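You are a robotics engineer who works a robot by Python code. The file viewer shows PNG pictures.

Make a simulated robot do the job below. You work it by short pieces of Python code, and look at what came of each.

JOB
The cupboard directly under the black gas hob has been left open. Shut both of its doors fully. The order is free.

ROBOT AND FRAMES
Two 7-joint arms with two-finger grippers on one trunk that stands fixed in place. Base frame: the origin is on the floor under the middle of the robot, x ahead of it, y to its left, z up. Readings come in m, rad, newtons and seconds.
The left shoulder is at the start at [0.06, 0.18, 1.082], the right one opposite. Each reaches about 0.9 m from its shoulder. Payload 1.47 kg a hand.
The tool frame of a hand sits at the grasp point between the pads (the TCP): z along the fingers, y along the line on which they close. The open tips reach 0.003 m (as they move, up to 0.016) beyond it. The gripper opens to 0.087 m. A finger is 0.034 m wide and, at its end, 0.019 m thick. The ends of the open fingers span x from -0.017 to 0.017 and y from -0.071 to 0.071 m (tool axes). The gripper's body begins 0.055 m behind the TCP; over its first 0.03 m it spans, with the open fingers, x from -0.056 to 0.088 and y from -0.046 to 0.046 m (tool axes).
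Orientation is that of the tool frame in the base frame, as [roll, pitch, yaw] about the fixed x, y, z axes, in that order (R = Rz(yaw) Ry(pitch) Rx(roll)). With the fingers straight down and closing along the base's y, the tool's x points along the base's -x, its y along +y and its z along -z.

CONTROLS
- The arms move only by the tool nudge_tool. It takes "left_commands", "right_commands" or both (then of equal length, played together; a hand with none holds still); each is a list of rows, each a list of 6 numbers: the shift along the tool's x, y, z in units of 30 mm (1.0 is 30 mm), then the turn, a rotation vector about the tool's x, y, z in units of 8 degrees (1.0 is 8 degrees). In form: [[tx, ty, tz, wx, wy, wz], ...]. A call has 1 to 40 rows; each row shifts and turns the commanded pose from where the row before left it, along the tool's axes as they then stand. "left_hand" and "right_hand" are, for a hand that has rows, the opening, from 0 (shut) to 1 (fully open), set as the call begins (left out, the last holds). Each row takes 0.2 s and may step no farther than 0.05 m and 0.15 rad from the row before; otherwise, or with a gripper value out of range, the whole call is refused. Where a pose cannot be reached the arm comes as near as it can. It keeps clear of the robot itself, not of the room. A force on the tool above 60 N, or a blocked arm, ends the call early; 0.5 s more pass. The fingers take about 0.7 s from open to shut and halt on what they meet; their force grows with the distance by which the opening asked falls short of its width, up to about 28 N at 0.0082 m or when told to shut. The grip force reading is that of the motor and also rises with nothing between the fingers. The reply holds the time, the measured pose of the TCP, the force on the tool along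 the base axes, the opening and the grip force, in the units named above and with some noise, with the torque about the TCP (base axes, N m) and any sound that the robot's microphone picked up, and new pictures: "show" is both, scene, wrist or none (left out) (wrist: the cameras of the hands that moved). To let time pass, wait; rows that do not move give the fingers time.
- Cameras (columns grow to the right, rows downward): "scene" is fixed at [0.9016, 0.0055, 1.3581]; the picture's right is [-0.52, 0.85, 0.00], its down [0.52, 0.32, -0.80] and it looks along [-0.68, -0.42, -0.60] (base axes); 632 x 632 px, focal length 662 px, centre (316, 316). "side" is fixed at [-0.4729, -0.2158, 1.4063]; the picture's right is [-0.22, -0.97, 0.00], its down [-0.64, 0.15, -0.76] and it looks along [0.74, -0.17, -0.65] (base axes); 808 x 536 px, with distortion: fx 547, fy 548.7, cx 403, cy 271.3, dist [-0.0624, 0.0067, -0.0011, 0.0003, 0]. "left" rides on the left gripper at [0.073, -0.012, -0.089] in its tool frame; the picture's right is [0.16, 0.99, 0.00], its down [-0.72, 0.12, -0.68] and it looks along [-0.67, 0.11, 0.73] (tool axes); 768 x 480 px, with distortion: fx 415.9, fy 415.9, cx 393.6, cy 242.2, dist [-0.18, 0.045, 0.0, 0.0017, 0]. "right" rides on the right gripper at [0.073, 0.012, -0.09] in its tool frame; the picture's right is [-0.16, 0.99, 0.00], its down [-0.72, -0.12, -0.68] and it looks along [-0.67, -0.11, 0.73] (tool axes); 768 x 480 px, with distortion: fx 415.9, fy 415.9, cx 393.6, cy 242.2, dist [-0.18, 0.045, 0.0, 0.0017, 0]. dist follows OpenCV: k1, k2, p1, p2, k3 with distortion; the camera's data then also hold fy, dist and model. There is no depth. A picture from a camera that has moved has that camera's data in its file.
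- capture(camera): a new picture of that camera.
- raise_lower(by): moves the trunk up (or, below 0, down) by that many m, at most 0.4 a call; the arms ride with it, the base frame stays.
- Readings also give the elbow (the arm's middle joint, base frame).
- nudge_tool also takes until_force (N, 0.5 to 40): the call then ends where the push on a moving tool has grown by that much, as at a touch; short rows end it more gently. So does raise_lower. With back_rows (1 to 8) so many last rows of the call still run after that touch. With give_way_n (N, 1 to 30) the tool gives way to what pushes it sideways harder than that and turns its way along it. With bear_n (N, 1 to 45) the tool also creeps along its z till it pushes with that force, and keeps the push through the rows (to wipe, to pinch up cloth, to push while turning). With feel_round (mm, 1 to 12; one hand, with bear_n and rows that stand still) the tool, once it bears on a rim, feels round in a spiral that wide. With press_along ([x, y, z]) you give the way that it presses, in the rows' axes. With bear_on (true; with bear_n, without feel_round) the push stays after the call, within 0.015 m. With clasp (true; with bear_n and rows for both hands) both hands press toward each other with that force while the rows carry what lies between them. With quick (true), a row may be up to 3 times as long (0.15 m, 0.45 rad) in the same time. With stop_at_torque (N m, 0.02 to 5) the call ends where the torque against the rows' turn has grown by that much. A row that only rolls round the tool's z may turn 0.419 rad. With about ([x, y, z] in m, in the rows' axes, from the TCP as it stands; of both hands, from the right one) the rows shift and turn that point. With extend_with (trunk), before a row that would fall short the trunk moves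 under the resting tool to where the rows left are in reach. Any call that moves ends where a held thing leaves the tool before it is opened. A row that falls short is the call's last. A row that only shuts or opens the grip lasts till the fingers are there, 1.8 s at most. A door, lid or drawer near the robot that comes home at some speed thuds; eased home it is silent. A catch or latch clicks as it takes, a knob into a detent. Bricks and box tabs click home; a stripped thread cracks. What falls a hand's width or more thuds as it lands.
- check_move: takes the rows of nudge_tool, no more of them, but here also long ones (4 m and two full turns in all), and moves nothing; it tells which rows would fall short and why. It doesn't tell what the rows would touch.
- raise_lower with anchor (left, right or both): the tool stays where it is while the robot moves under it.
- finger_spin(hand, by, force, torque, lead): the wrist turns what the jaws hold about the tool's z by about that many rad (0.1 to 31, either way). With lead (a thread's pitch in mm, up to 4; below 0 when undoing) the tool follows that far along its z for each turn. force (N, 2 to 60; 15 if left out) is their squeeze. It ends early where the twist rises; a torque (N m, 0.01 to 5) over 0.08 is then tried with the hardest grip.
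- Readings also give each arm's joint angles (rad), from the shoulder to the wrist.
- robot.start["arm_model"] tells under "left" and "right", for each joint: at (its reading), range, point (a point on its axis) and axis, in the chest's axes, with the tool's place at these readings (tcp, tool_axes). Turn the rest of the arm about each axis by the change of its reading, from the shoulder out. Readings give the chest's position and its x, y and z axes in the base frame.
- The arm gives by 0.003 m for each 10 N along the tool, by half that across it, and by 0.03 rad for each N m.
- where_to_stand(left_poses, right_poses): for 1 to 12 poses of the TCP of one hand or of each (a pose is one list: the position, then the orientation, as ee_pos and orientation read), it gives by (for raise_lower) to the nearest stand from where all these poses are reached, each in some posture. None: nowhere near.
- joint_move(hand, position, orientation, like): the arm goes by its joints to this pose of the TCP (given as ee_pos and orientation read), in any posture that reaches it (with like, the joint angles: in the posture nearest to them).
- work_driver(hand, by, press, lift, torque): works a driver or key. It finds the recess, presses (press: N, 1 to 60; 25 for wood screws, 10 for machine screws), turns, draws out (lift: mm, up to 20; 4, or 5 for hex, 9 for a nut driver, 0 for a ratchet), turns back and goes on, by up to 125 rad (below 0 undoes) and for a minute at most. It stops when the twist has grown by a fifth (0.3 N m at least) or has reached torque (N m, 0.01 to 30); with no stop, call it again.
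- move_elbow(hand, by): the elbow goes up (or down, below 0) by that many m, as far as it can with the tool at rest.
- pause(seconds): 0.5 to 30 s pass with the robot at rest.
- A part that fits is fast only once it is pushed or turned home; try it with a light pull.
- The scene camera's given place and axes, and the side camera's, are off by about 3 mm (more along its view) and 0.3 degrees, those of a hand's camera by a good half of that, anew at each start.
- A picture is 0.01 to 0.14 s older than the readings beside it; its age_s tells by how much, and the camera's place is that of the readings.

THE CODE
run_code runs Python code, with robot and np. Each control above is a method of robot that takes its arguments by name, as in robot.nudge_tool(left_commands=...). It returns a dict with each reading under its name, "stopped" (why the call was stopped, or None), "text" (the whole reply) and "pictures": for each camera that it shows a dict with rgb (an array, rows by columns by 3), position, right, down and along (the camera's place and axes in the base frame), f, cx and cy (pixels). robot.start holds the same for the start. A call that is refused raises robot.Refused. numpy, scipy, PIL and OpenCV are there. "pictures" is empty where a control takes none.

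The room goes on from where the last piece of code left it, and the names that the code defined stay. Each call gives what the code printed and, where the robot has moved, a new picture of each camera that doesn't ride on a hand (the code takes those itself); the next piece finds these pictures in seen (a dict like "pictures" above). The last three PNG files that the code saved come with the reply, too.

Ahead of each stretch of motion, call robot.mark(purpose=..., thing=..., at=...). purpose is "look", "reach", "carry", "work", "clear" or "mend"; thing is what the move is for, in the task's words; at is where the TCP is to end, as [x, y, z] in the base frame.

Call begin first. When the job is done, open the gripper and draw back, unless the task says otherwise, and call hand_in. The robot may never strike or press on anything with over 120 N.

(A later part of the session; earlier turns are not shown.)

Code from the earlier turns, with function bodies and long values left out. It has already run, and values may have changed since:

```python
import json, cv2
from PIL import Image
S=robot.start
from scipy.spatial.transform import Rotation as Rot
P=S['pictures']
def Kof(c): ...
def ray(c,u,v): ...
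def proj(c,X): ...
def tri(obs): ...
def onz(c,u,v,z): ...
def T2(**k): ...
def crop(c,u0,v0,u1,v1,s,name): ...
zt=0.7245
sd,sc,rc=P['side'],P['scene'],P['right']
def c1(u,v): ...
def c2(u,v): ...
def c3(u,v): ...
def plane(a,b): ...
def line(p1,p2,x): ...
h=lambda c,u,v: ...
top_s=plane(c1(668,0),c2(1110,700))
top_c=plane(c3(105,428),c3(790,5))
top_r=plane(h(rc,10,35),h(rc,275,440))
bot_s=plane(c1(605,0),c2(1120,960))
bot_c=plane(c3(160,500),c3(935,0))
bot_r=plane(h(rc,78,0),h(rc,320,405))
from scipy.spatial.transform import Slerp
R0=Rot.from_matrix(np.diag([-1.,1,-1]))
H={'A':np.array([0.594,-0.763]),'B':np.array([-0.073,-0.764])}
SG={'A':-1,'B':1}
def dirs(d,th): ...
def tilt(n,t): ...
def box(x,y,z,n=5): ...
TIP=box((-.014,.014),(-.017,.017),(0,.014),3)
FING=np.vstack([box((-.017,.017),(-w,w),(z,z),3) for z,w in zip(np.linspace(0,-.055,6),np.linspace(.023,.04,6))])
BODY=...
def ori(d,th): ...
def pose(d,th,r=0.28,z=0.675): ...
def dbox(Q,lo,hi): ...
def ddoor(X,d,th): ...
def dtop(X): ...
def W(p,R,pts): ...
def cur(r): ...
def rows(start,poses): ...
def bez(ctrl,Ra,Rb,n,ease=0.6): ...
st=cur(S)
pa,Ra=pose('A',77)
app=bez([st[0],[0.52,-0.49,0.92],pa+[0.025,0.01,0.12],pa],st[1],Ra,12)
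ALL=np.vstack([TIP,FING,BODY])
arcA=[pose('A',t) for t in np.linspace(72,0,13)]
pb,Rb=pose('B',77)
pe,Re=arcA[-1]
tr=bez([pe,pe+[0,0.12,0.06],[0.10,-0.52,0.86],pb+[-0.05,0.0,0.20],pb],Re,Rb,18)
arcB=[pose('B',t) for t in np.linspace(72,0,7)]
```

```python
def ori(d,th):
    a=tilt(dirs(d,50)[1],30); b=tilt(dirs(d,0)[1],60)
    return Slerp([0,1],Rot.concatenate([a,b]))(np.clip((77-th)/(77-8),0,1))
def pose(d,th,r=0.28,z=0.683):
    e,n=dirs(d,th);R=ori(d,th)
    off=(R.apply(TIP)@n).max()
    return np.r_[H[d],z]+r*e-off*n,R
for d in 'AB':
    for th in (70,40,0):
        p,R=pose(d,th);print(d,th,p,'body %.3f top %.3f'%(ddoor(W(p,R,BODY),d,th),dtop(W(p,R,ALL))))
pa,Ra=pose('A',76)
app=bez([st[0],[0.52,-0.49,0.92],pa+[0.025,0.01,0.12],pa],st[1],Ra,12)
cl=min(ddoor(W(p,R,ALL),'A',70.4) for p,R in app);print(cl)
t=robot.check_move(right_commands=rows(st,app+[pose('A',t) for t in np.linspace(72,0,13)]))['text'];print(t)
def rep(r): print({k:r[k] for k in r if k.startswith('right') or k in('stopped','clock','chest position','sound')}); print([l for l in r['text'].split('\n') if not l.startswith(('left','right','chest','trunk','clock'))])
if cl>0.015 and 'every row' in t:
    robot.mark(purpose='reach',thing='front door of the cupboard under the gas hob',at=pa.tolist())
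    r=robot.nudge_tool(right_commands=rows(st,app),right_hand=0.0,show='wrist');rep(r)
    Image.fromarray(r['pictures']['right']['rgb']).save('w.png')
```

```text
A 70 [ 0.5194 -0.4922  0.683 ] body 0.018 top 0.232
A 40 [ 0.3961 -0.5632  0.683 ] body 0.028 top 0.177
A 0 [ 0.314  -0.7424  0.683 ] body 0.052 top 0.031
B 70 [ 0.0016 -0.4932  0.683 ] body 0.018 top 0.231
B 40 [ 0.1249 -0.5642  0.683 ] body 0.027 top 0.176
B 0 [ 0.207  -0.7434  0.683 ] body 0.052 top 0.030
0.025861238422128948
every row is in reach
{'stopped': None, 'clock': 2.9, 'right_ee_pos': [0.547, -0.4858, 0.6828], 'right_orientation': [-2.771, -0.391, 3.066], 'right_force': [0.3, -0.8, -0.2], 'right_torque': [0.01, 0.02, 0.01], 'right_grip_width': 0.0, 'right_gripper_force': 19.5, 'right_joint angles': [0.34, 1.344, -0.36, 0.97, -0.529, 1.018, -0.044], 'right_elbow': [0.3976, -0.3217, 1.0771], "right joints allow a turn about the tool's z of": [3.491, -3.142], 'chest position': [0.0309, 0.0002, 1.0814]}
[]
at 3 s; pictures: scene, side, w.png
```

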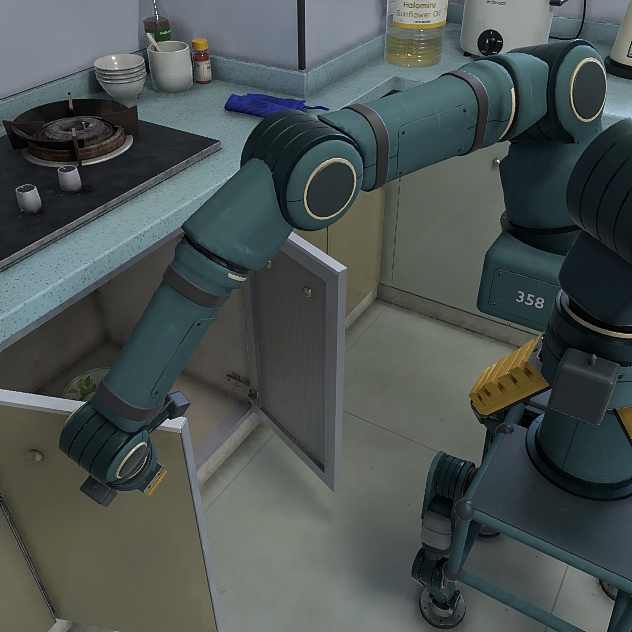

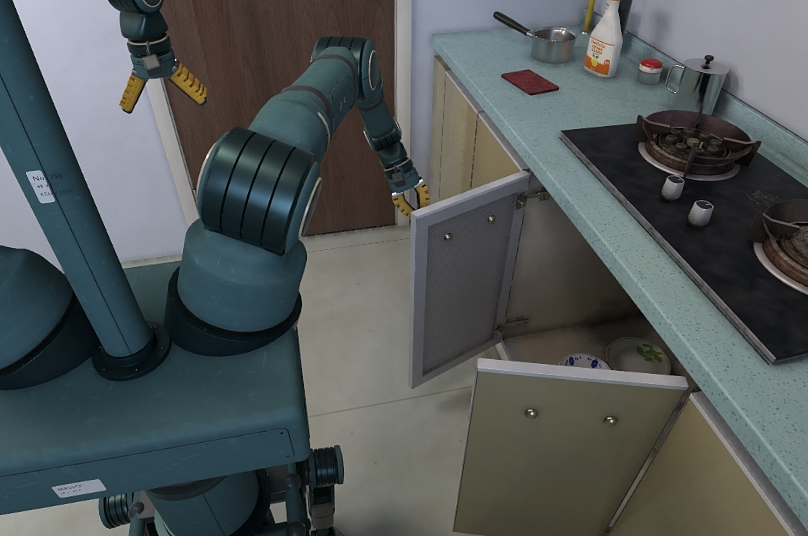

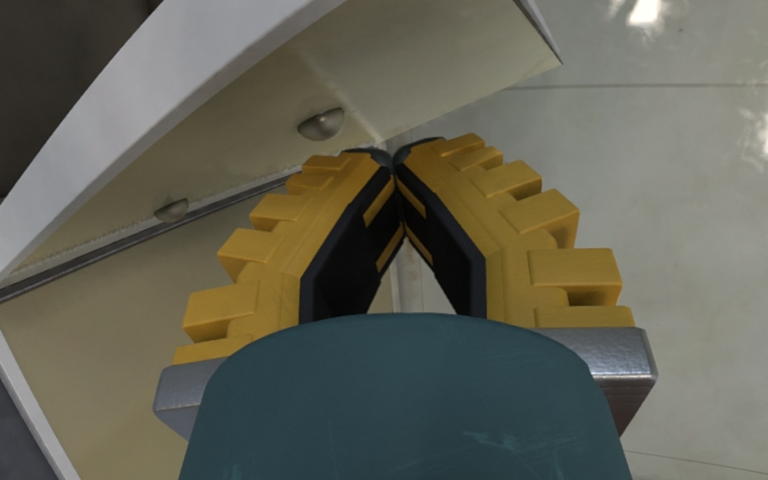

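```python
gp=T2(side=(1302,705),right=(198,68))[0];print('green plate leaf',gp)
be=onz(rc,433/2,3/2,gp[2]);print('blue plate front rim',be)
def sweep(d,a,b,n):
    t=np.arange(1,n+1)/n;t=0.25*t+0.75*(3*t*t-2*t**3)
    return [pose(d,a+(b-a)*k) for k in t]
arc=sweep('A',76,5,24)
if be[1]<-0.8:
    robot.mark(purpose='work',thing='front door of the cupboard under the gas hob',at=pose('A',0)[0].tolist())
    r=robot.nudge_tool(right_commands=rows((pa,Ra),arc),show='wrist');rep(r);print(arc[-1][0])
    Image.fromarray(r['pictures']['right']['rgb']).save('w.png')
```

```text
green plate leaf [ 0.4199 -1.202   0.1319]
blue plate front rim [ 0.4271 -0.8972  0.1319]
{'stopped': None, 'clock': 8.2, 'right_ee_pos': [0.3177, -0.7167, 0.6839], 'right_orientation': [-2.093, 0.0, -3.14], 'right_force': [-0.1, 0.3, -0.4], 'right_torque': [0.0, -0.01, -0.02], 'right_grip_width': 0.0, 'right_gripper_force': 18.3, 'right_joint angles': [0.251, 1.962, -1.552, 1.592, -0.152, -0.323, 0.517], 'right_elbow': [0.3769, -0.2446, 0.9133], "right joints allow a turn about the tool's z of": [6.283, -3.84], 'chest position': [0.03, -0.0, 1.0831]}
['heard: click']
[ 0.317  -0.7169  0.683 ]
at 8 s; pictures: scene, side, w.png
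```

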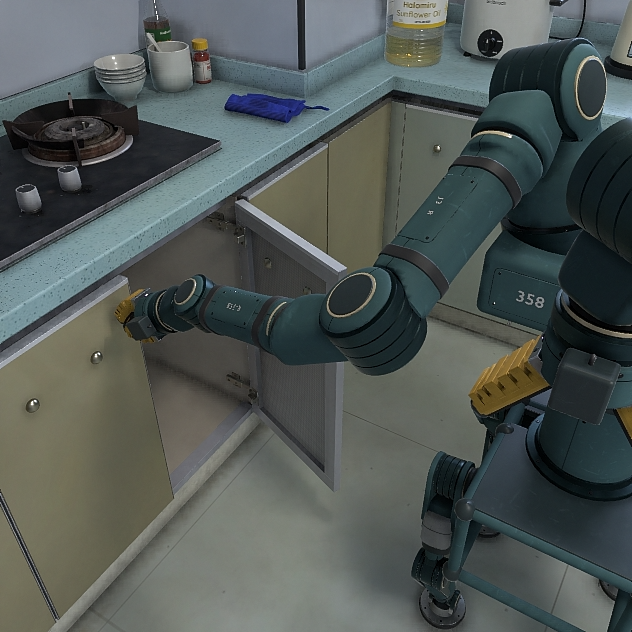

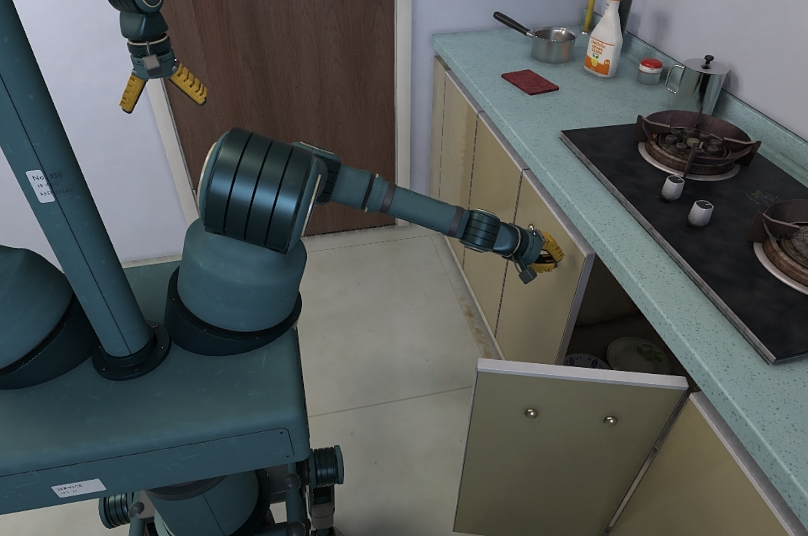

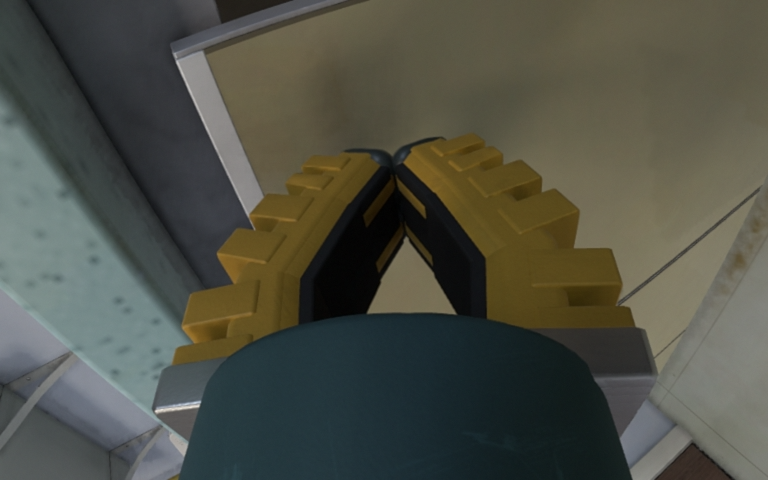

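```python
sd,sc=seen['side'],seen['scene'];wc=r['pictures']['right']
print('wrist',onz(wc,177,58,zt),onz(wc,248,212,zt))
crop(sd,480,130,640,300,6,'c1.png');crop(sc,0,250,170,400,6,'c2.png')
pe,Re=arc[-1];pb,Rb=pose('B',76)
tr=bez([pe,pe+[-0.01,0.10,0.07],[0.10,-0.53,0.85],pb+[-0.05,0.0,0.18],pb],Re,Rb,17)
print([(round(float(ddoor(W(p,R,ALL),'B',69.7)),3),round(float(dtop(W(p,R,ALL))),3)) for p,R in tr])
c=robot.check_move(right_commands=rows((pe,Re),tr+sweep('B',76,5,22)));print({k:v for k,v in c.items() if k!='pictures'})
```

```text
wrist [ 0.8607 -3.897   0.7245] [ 3.9133 -6.5261  0.7245]
[(0.165, 0.056), (0.152, 0.06), (0.135, 0.068), (0.116, 0.08), (0.098, 0.098), (0.08, 0.117), (0.077, 0.136), (0.077, 0.155), (0.086, 0.172), (0.072, 0.189), (0.064, 0.204), (0.059, 0.217), (0.05, 0.228), (0.042, 0.234), (0.036, 0.233), (0.033, 0.233), (0.029, 0.233)]
{'stopped': None, 'text': 'every row is in reach', 'every row is in reach': ''}
at 8 s; pictures: scene, side, c1.png, c2.png
```

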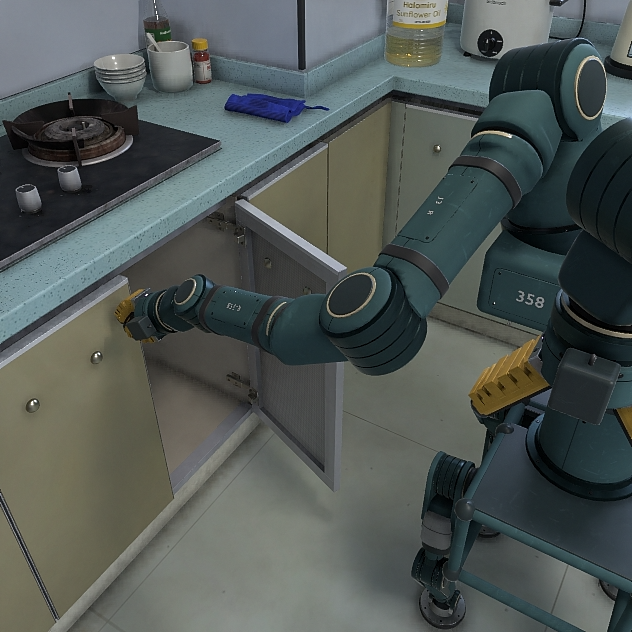

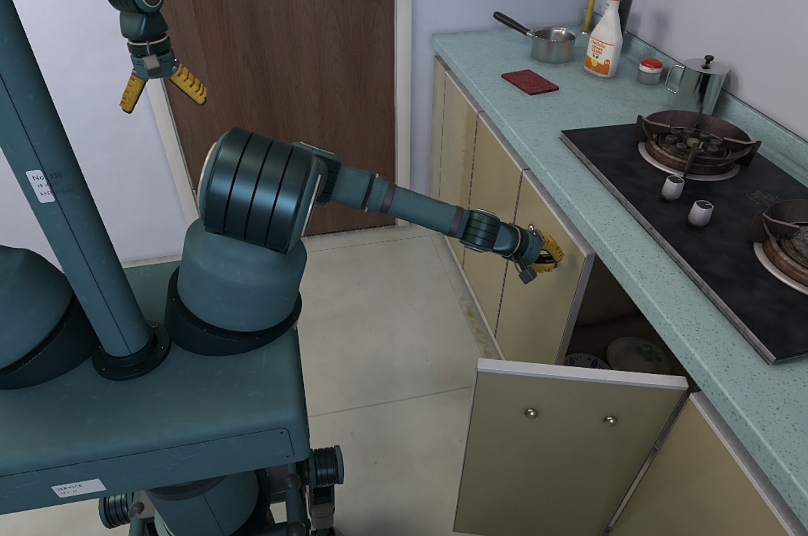

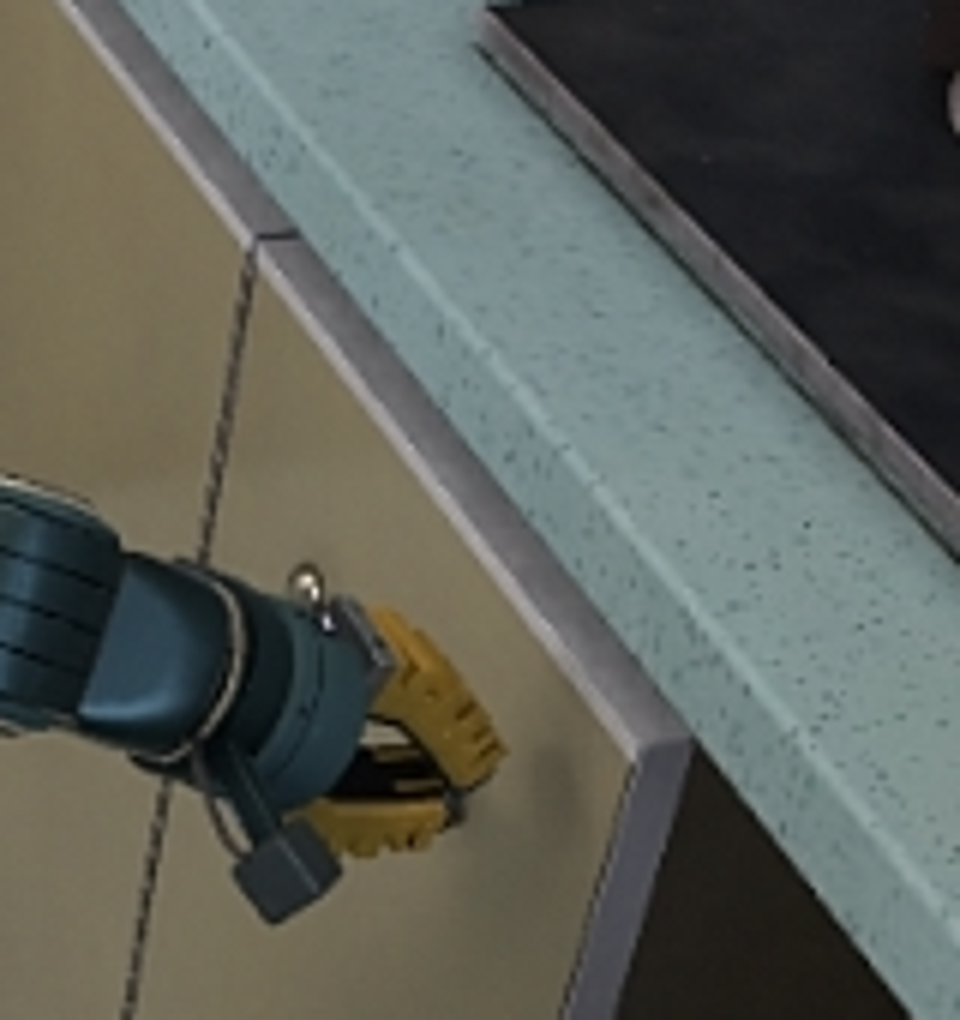

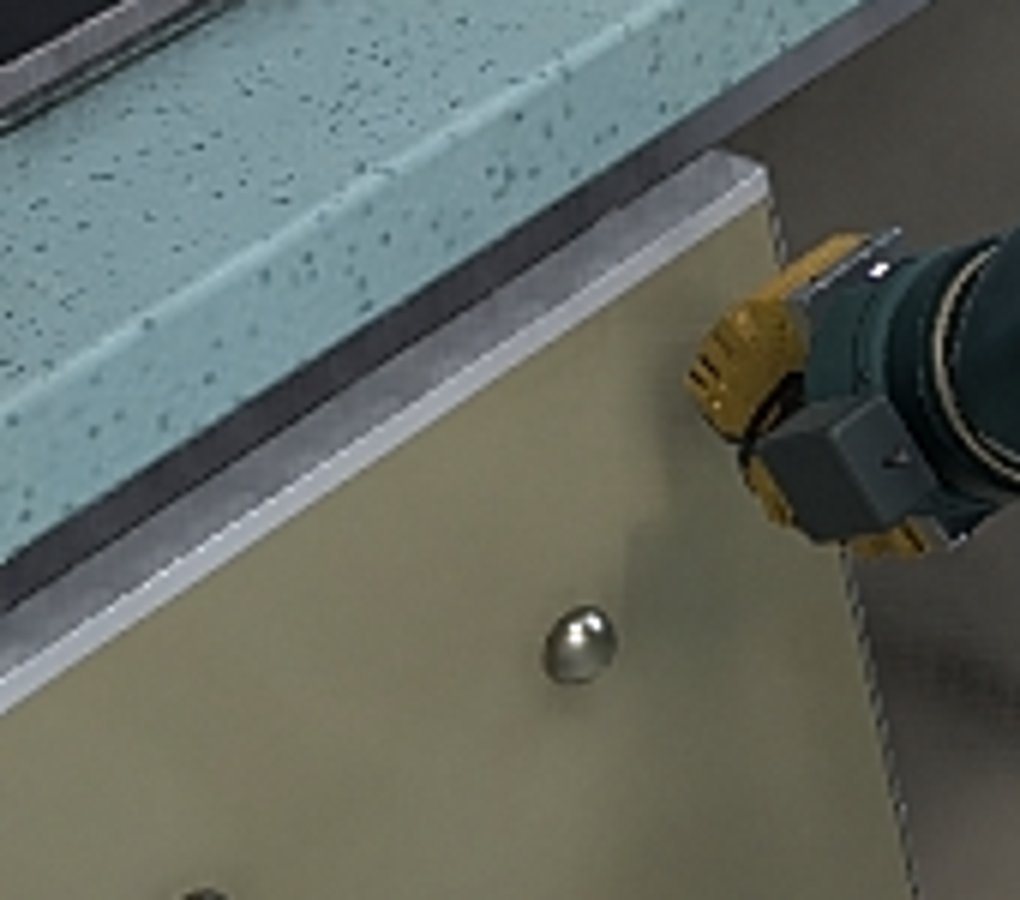

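```python
f=lambda u,v:onz(sd,480+(u+.5)/6-.5,130+(v+.5)/6-.5,zt)
a,b,c_=f(60,0),f(256,243),f(636,750);print(a,b,c_)
g=lambda u,v:onz(sc,(u+.5)/6-.5,250+(v+.5)/6-.5,zt)
print(g(765,168),g(2,685))
if abs(c_[1]-b[1])<0.003:
    robot.mark(purpose='reach',thing='rear door of the cupboard under the gas hob',at=pb.tolist())
    r=robot.nudge_tool(right_commands=rows((pe,Re),tr),show='wrist');rep(r);print(pb)
    Image.fromarray(r['pictures']['right']['rgb']).save('w.png')
```

```text
[ 0.8174 -0.7563  0.7245] [ 0.5958 -0.7602  0.7245] [ 0.2628 -0.7579  0.7245]
[ 0.2646 -0.7636  0.7245] [ 0.5247 -0.7607  0.7245]
{'stopped': None, 'clock': 11.2, 'right_ee_pos': [0.0851, -0.5389, 0.8125], 'right_orientation': [-2.502, 0.23, -3.064], 'right_force': [-0.7, -0.5, -0.4], 'right_torque': [-0.01, 0.01, 0.02], 'right_grip_width': 0.0, 'right_gripper_force': 18.9, 'right_joint angles': [0.456, 1.632, -1.492, 2.559, -0.469, -1.7, 0.15], 'right_elbow': [0.3699, -0.3516, 0.996], 'right hand out of reach, approached as far as the arm can': 'row 10 (row 10: joint 4 at its end (1 is at the shoulder); short by 0.008 m and 0.017 rad)', "right joints allow a turn about the tool's z of": [4.712, -3.491], 'chest position': [0.0302, 0.0005, 1.0818]}
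[]
[-0.026  -0.4872  0.683 ]
at 11 s; pictures: scene, side, w.png
```

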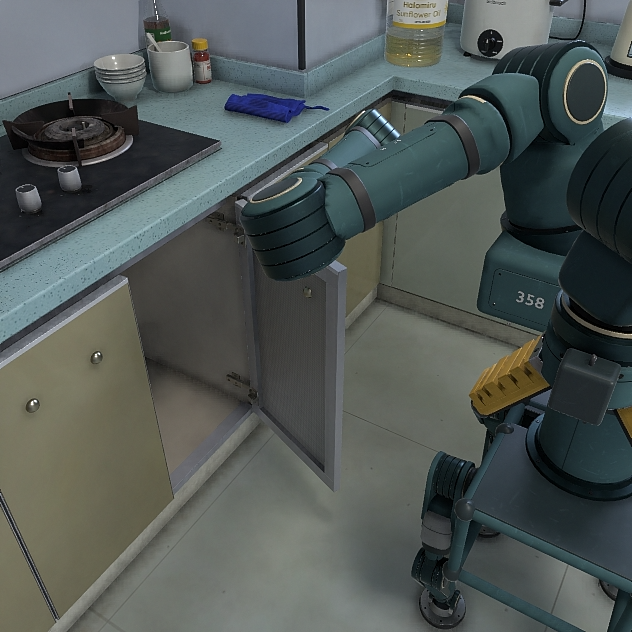

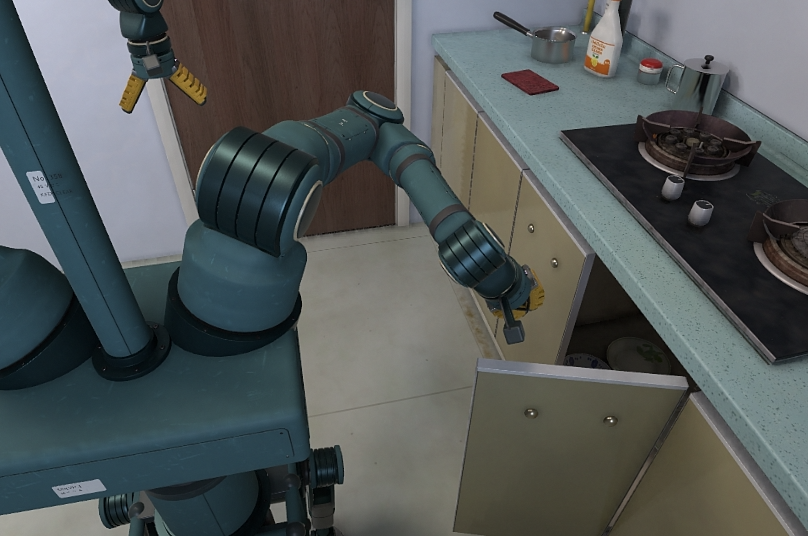

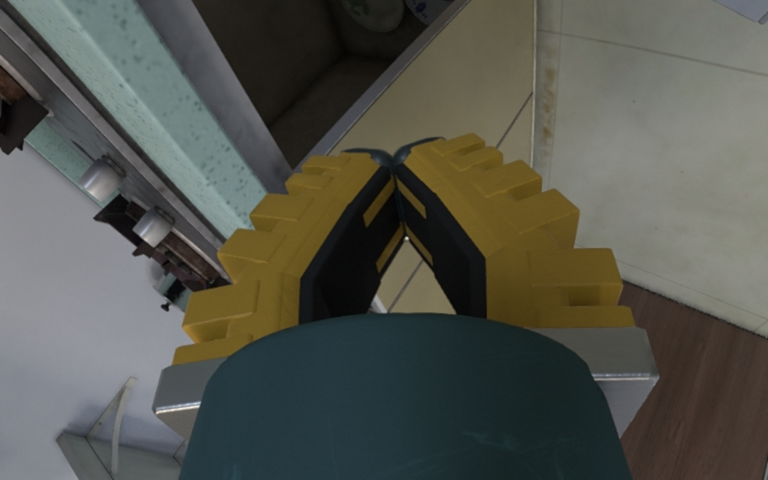

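```python
from scipy.optimize import least_squares
M=S['arm_model']['right'];CH=np.array(r['chest position']);LIM=np.array(M['range'])
def fk(q):
    Rm=np.eye(3);t=np.zeros(3);pts=[]
    for i in range(7):
        p=np.array(M['point'][i]);pts.append(Rm@p+t+CH)
        Ri=Rot.from_rotvec(np.array(M['axis'][i])*(q[i]-M['at'][i])).as_matrix()
        t=t+Rm@(p-Ri@p);Rm=Rm@Ri
    return Rm@np.array(M['tcp'])+t+CH,Rot.from_matrix(Rm@np.array(M['tool_axes']).T),np.array(pts)
def ik(p,R,q0):
    def res(q):
        a,B,_=fk(q);return np.r_[(a-p)*10,(B*R.inv()).as_rotvec()*2,0.02*(q-q0)]
    s=least_squares(res,np.clip(q0,LIM[:,0]+.011,LIM[:,1]-.011),bounds=(LIM[:,0]+.01,LIM[:,1]-.01));return s.x,np.linalg.norm(s.fun[:3])/10
q=np.array(r['right_joint angles']);print(fk(q)[0],fk(q)[2])
def show(path,q,th=69.7):
    for p,R in path:
        q,e=ik(p,R,q);pts=fk(q)[2]
        print(p.round(3),q.round(2),'e%.3f'%e,'w',pts[5].round(3),'el',pts[3].round(2),'d %.3f door %.3f top %.3f'%(np.linalg.norm(pts[5]-pts[1]),ddoor(W(p,R,ALL),'B',th),dtop(W(p,R,ALL))))
pc,Rc=cur(r)
def oriB(th):
    a=tilt(dirs('B',70)[1],25); b=tilt(dirs('B',0)[1],60)
    return Slerp([0,1],Rot.concatenate([a,b]))(np.clip((76-th)/(76-5),0,1))
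def poseB(th,r=0.27,z=0.683):
    e,n=dirs('B',th);R=oriB(th)
    return np.r_[H['B'],z]+r*e-(R.apply(TIP)@n).max()*n,R
pb,Rb=poseB(76)
tr2=bez([pc,pc+[-0.06,0.0,-0.012],pb+[-0.025,-0.01,0.11],pb],Rc,Rb,10)
def sweepB(a,b,n):
    t=np.arange(1,n+1)/n;t=0.25*t+0.75*(3*t*t-2*t**3)
    return [poseB(a+(b-a)*k) for k in t]
arcB=sweepB(76,5,24)
show(tr2+arcB[1::2],q)
print([round(float(ddoor(W(*poseB(t),BODY),'B',t)),3) for t in (70,60,50,40,20,5)])
print(robot.check_move(right_commands=rows((pc,Rc),tr2+arcB))['text'])
```

```text
[ 0.0849 -0.5377  0.8134] [[ 0.0602 -0.1224  0.9262]
 [ 0.0602 -0.1792  1.0818]
 [ 0.1581 -0.2219  1.0591]
 [ 0.3698 -0.3523  0.9918]
 [ 0.2677 -0.3987  0.9719]
 [ 0.0411 -0.426   0.9637]
 [ 0.057  -0.4666  0.909 ]]
[ 0.073 -0.539  0.81 ] [ 0.51  1.63 -1.5   2.54 -0.5  -1.74  0.14] e0.000 w [ 0.027 -0.431  0.963] el [ 0.36 -0.37  0.99] d 0.280 door 0.068 top 0.185
[ 0.056 -0.537  0.807] [ 0.59  1.64 -1.51  2.52 -0.55 -1.81  0.11] e0.000 w [ 0.007 -0.436  0.963] el [ 0.34 -0.39  0.98] d 0.288 door 0.060 top 0.186
[ 0.034 -0.533  0.801] [ 0.68  1.65 -1.52  2.48 -0.61 -1.89  0.08] e0.000 w [-0.018 -0.44   0.962] el [ 0.32 -0.41  0.96] d 0.298 door 0.053 top 0.191
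[ 0.011 -0.527  0.793] [ 0.78  1.67 -1.53  2.44 -0.66 -1.96  0.05] e0.000 w [-0.046 -0.444  0.957] el [ 0.29 -0.43  0.95] d 0.311 door 0.047 top 0.197
[-0.011 -0.519  0.779] [ 0.86  1.68 -1.51  2.39 -0.72 -2.    0.  ] e0.000 w [-0.072 -0.447  0.947] el [ 0.27 -0.45  0.94] d 0.328 door 0.042 top 0.205
[-0.026 -0.511  0.758] [ 0.93  1.69 -1.47  2.33 -0.76 -2.   -0.04] e0.000 w [-0.091 -0.45   0.929] el [ 0.25 -0.46  0.93] d 0.346 door 0.037 top 0.207
[-0.033 -0.504  0.735] [ 0.96  1.72 -1.43  2.27 -0.77 -1.99 -0.04] e0.000 w [-0.102 -0.454  0.907] el [ 0.24 -0.45  0.92] d 0.364 door 0.030 top 0.210
[-0.033 -0.5    0.712] [ 0.97  1.75 -1.4   2.22 -0.78 -1.97 -0.03] e0.000 w [-0.105 -0.46   0.886] el [ 0.23 -0.45  0.91] d 0.380 door 0.031 top 0.211
[-0.031 -0.498  0.695] [ 0.97  1.77 -1.38  2.17 -0.78 -1.95 -0.01] e0.000 w [-0.106 -0.465  0.869] el [ 0.23 -0.45  0.9 ] d 0.393 door 0.030 top 0.212
[-0.029 -0.497  0.683] [ 0.97  1.78 -1.37  2.14 -0.79 -1.93  0.01] e0.000 w [-0.105 -0.469  0.857] el [ 0.23 -0.44  0.9 ] d 0.402 door 0.028 top 0.211
[-0.018 -0.499  0.683] [ 0.93  1.77 -1.35  2.17 -0.75 -1.91  0.01] e0.000 w [-0.091 -0.465  0.857] el [ 0.24 -0.44  0.9 ] d 0.394 door 0.017 top 0.212
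[ 0.002 -0.504  0.683] [ 0.86  1.75 -1.32  2.21 -0.68 -1.85  0.02] e0.000 w [-0.068 -0.459  0.857] el [ 0.26 -0.43  0.91] d 0.381 door -0.003 top 0.211
[ 0.027 -0.512  0.683] [ 0.77  1.73 -1.28  2.25 -0.59 -1.76  0.04] e0.000 w [-0.036 -0.454  0.855] el [ 0.29 -0.41  0.92] d 0.369 door -0.009 top 0.207
[ 0.056 -0.526  0.683] [ 0.67  1.7  -1.24  2.28 -0.48 -1.65  0.06] e0.000 w [ 0.    -0.452  0.852] el [ 0.32 -0.39  0.94] d 0.362 door -0.010 top 0.198
[ 0.086 -0.545  0.683] [ 0.56  1.67 -1.22  2.28 -0.37 -1.5   0.08] e0.000 w [ 0.039 -0.453  0.846] el [ 0.35 -0.37  0.96] d 0.363 door -0.009 top 0.186
[ 0.115 -0.569  0.683] [ 0.47  1.66 -1.2   2.24 -0.26 -1.34  0.09] e0.000 w [ 0.077 -0.461  0.837] el [ 0.37 -0.35  0.97] d 0.373 door -0.009 top 0.168
[ 0.141 -0.597  0.683] [ 0.41  1.67 -1.21  2.18 -0.16 -1.17  0.08] e0.000 w [ 0.112 -0.473  0.827] el [ 0.38 -0.33  0.98] d 0.392 door 0.001 top 0.146
[ 0.162 -0.628  0.683] [ 0.37  1.69 -1.23  2.09 -0.07 -1.02  0.07] e0.000 w [ 0.141 -0.49   0.816] el [ 0.38 -0.31  0.97] d 0.417 door -0.004 top 0.119
[ 0.177 -0.658  0.683] [ 0.36  1.72 -1.26  1.99  0.02 -0.88  0.04] e0.000 w [ 0.163 -0.509  0.804] el [ 0.38 -0.31  0.96] d 0.444 door 0.017 top 0.095
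[ 0.186 -0.685  0.683] [ 0.37  1.76 -1.3   1.9   0.1  -0.78  0.02] e0.000 w [ 0.179 -0.528  0.793] el [ 0.38 -0.31  0.95] d 0.468 door 0.037 top 0.074
[ 0.192 -0.706  0.683] [ 0.39  1.79 -1.33  1.83  0.16 -0.7  -0.01] e0.000 w [ 0.189 -0.543  0.784] el [ 0.37 -0.31  0.94] d 0.487 door 0.051 top 0.060
[ 0.194 -0.719  0.683] [ 0.4   1.81 -1.36  1.78  0.2  -0.65 -0.02] e0.000 w [ 0.194 -0.552  0.779] el [ 0.37 -0.31  0.93] d 0.499 door 0.058 top 0.052
[0.023, 0.022, 0.024, 0.027, 0.037, 0.05]
every row is in reach
at 11 s; pictures: scene, side
```

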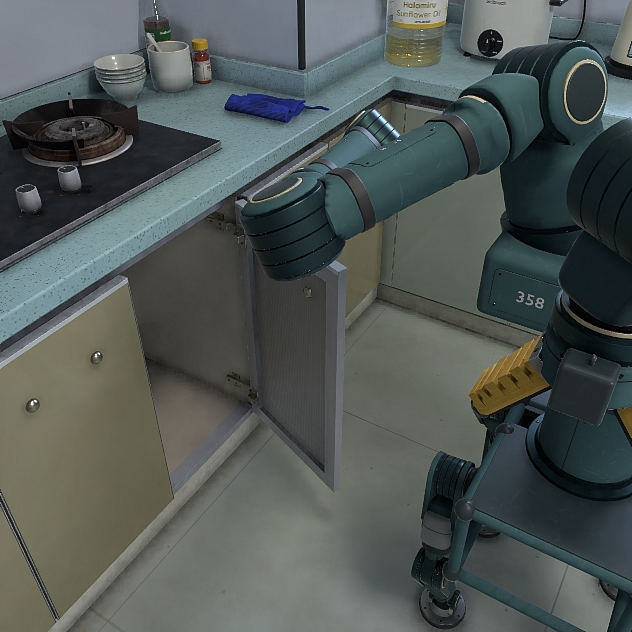

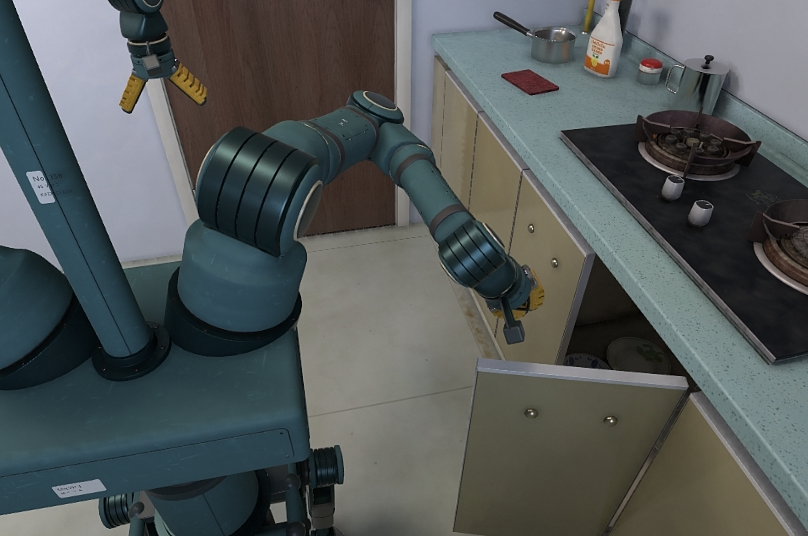

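```python
def oriB(th):
    a=tilt(dirs('B',62)[1],18); b=tilt(dirs('B',0)[1],60)
    return Slerp([0,1],Rot.concatenate([a,b]))(np.clip((76-th)/(76-5),0,1))
def poseB(th,r=0.27,z=0.688):
    e,n=dirs('B',th);R=oriB(th)
    return np.r_[H['B'],z]+r*e-(R.apply(TIP)@n).max()*n,R
pb,Rb=poseB(76)
tr2=bez([pc,pc+[-0.06,0.0,-0.015],pb+[-0.02,-0.01,0.10],pb],Rc,Rb,10)
arcB=sweepB(76,5,24)
show(tr2,q)
bc=[round(float(ddoor(W(*poseB(t),BODY),'B',t)),3) for t in (70,60,50,40,20,5)];print(bc,dtop(W(*poseB(0),ALL)))
t=robot.check_move(right_commands=rows((pc,Rc),tr2+arcB))['text'];print(t)
if 'every row' in t and min(bc)>0.012 and min(ddoor(W(p,R,ALL),'B',69.7) for p,R in tr2)>0.02:
    robot.mark(purpose='reach',thing='rear door of the cupboard under the gas hob',at=pb.tolist())
    r=robot.nudge_tool(right_commands=rows((pc,Rc),tr2),show='wrist');rep(r);print(pb,Rb.as_euler('xyz'))
    Image.fromarray(r['pictures']['right']['rgb']).save('w.png')
```

```text
[ 0.074 -0.539  0.81 ] [ 0.5   1.64 -1.5   2.54 -0.5  -1.73  0.14] e0.000 w [ 0.029 -0.431  0.963] el [ 0.36 -0.37  0.99] d 0.280 door 0.068 top 0.185
[ 0.057 -0.537  0.806] [ 0.57  1.64 -1.51  2.52 -0.55 -1.78  0.12] e0.000 w [ 0.012 -0.436  0.963] el [ 0.35 -0.38  0.98] d 0.287 door 0.059 top 0.186
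[ 0.037 -0.533  0.8  ] [ 0.65  1.66 -1.53  2.49 -0.6  -1.84  0.1 ] e0.000 w [-0.01  -0.441  0.962] el [ 0.33 -0.4   0.97] d 0.296 door 0.052 top 0.190
[ 0.015 -0.527  0.791] [ 0.73  1.68 -1.53  2.46 -0.66 -1.9   0.07] e0.000 w [-0.033 -0.445  0.959] el [ 0.3  -0.42  0.95] d 0.307 door 0.046 top 0.197
[-0.006 -0.52   0.778] [ 0.81  1.71 -1.53  2.41 -0.7  -1.93  0.04] e0.000 w [-0.055 -0.448  0.95 ] el [ 0.28 -0.43  0.94] d 0.321 door 0.040 top 0.204
[-0.022 -0.512  0.759] [ 0.86  1.74 -1.51  2.36 -0.72 -1.94  0.03] e0.000 w [-0.072 -0.451  0.935] el [ 0.27 -0.44  0.92] d 0.336 door 0.034 top 0.207
[-0.03  -0.505  0.737] [ 0.89  1.77 -1.48  2.31 -0.73 -1.93  0.03] e0.000 w [-0.081 -0.455  0.916] el [ 0.26 -0.43  0.91] d 0.351 door 0.028 top 0.210
[-0.031 -0.501  0.716] [ 0.89  1.8  -1.45  2.27 -0.74 -1.9   0.04] e0.000 w [-0.083 -0.46   0.897] el [ 0.25 -0.43  0.9 ] d 0.365 door 0.030 top 0.211
[-0.03  -0.498  0.699] [ 0.89  1.82 -1.43  2.23 -0.75 -1.88  0.06] e0.000 w [-0.082 -0.465  0.881] el [ 0.25 -0.42  0.89] d 0.377 door 0.029 top 0.211
[-0.028 -0.497  0.688] [ 0.88  1.83 -1.42  2.2  -0.76 -1.86  0.08] e0.000 w [-0.08  -0.469  0.871] el [ 0.25 -0.42  0.89] d 0.385 door 0.028 top 0.211
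[0.022, 0.02, 0.022, 0.026, 0.038, 0.052] 0.028058321165689213
every row is in reach
{'stopped': None, 'clock': 13.8, 'right_ee_pos': [-0.0288, -0.4983, 0.6881], 'right_orientation': [-2.984, 0.277, -3.122], 'right_force': [0.0, -0.1, -0.7], 'right_torque': [0.01, 0.04, 0.03], 'right_grip_width': 0.0, 'right_gripper_force': 18.4, 'right_joint angles': [0.955, 1.548, -1.25, 2.196, -0.918, -1.621, -0.131], 'right_elbow': [0.2423, -0.4751, 0.97], "right joints allow a turn about the tool's z of": [4.189, -3.142], 'chest position': [0.0307, 0.0001, 1.0814]}
[]
[-0.028 -0.497  0.688] [-2.9902  0.2763 -3.1205]
at 14 s; pictures: scene, side, w.png
```

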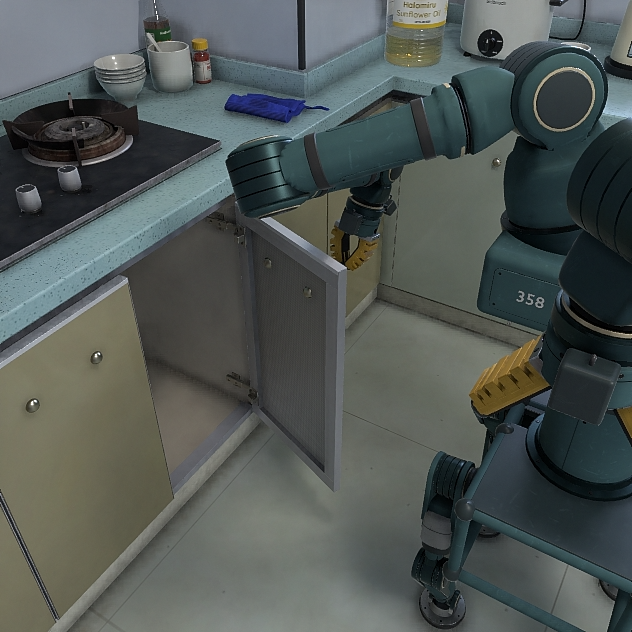

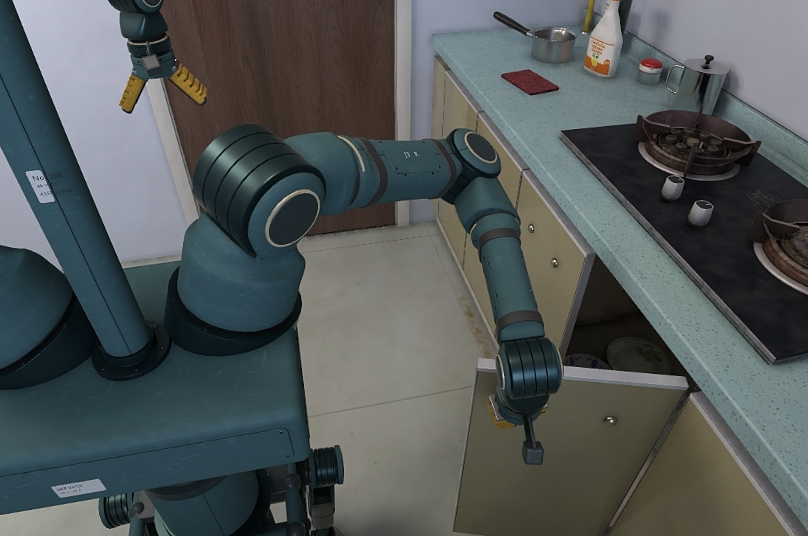

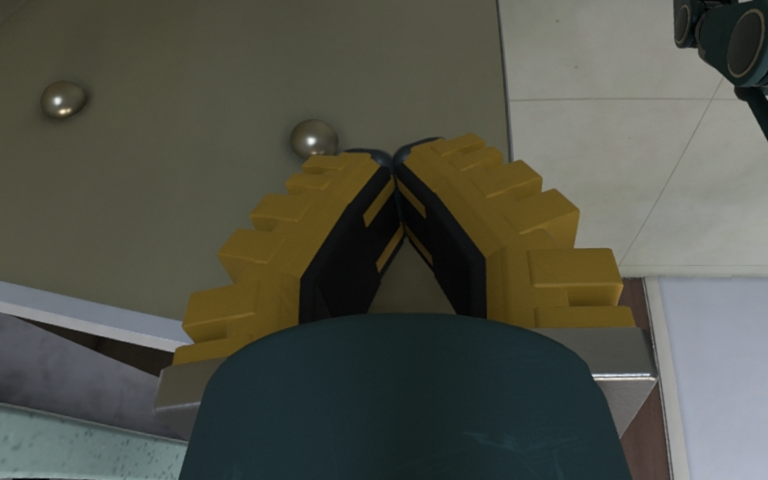

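```python
t=robot.check_move(right_commands=rows((pb,Rb),arcB))['text'];print(t)
if 'every row' in t:
    robot.mark(purpose='work',thing='rear door of the cupboard under the gas hob',at=arcB[-1][0].tolist())
    r=robot.nudge_tool(right_commands=rows((pb,Rb),arcB),show='both');rep(r);print(arcB[-1][0])
    Image.fromarray(r['pictures']['right']['rgb']).save('w.png')
    sd,sc=r['pictures']['side'],r['pictures']['scene']
    crop(sd,490,140,760,460,4,'c1.png');crop(sc,0,150,320,400,4,'c2.png')
```

```text
every row is in reach
{'stopped': None, 'clock': 19.7, 'right_ee_pos': [0.1939, -0.72, 0.6871], 'right_orientation': [-2.088, -0.002, -3.141], 'right_force': [-0.3, -0.8, 0.2], 'right_torque': [-0.03, 0.0, 0.0], 'right_grip_width': 0.0, 'right_gripper_force': 18.8, 'right_joint angles': [0.435, 1.688, -1.253, 1.792, 0.264, -0.693, -0.239], 'right_elbow': [0.3713, -0.3326, 0.9691], "right joints allow a turn about the tool's z of": [6.283, -3.316], 'chest position': [0.0307, 0.0, 1.0813]}
['heard: click']
[ 0.1941 -0.7188  0.688 ]
Traceback (most recent call last):
  File "code11", line 7, in <module>
    sd,sc=r['pictures']['side'],r['pictures']['scene']
          ~~~~~~~~~~~~~^^^^^^^^
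KeyError: 'side'
at 20 s; pictures: scene, side, w.png
```

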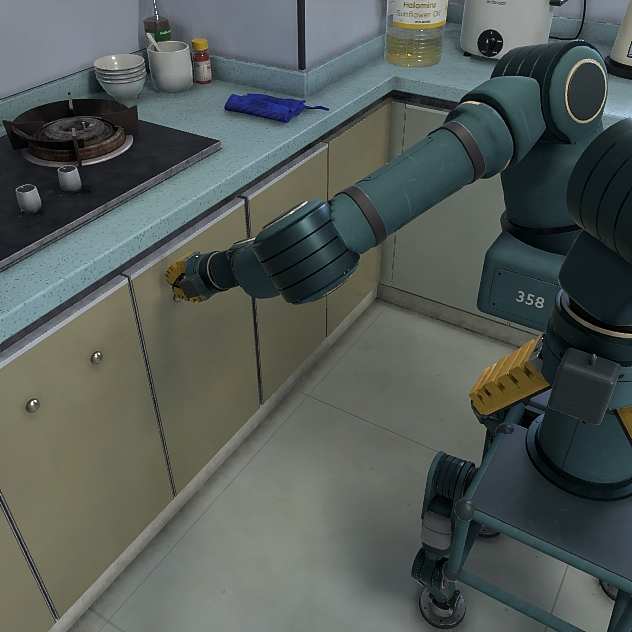

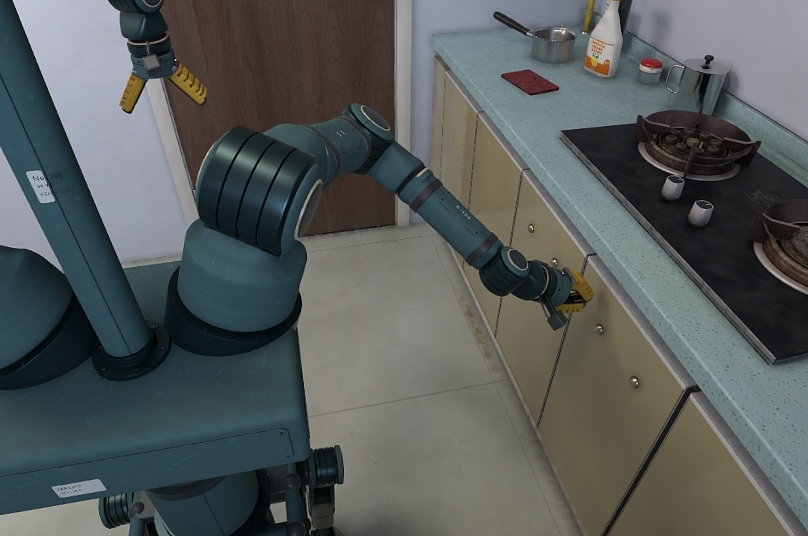

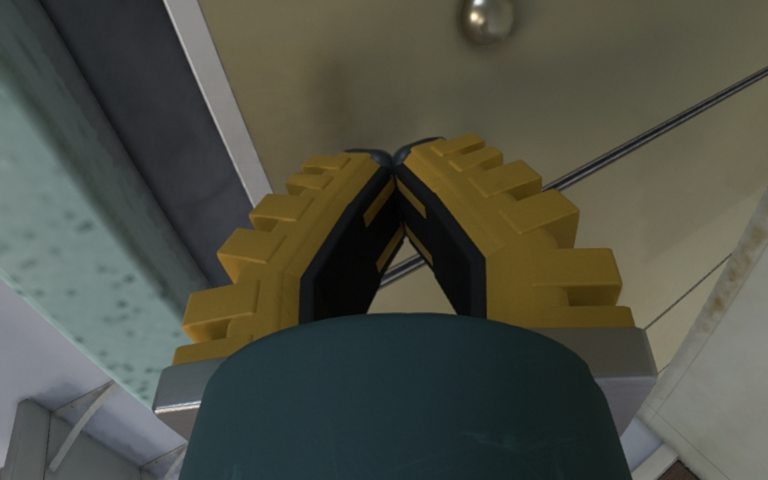

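```python
sd,sc=seen['side'],seen['scene']
crop(sd,490,140,760,460,4,'c1.png');crop(sc,0,130,340,400,4,'c2.png')
# top view of the plane of the doors' tops
xs=np.arange(-0.35,0.80,0.001);ys=np.arange(-0.80,-0.72,0.00025)
G=np.array([[x,y,zt] for y in ys for x in xs]);out=[]
for c in (sd,sc):
    uv=proj(c,G).reshape(len(ys),len(xs),2).astype(np.float32)
    out.append(cv2.remap(c['rgb'],uv[...,0],uv[...,1],cv2.INTER_CUBIC))
Image.fromarray(np.vstack(out)).save('c3.png')
```

```text
at 20 s; pictures: c1.png, c2.png, c3.png
```

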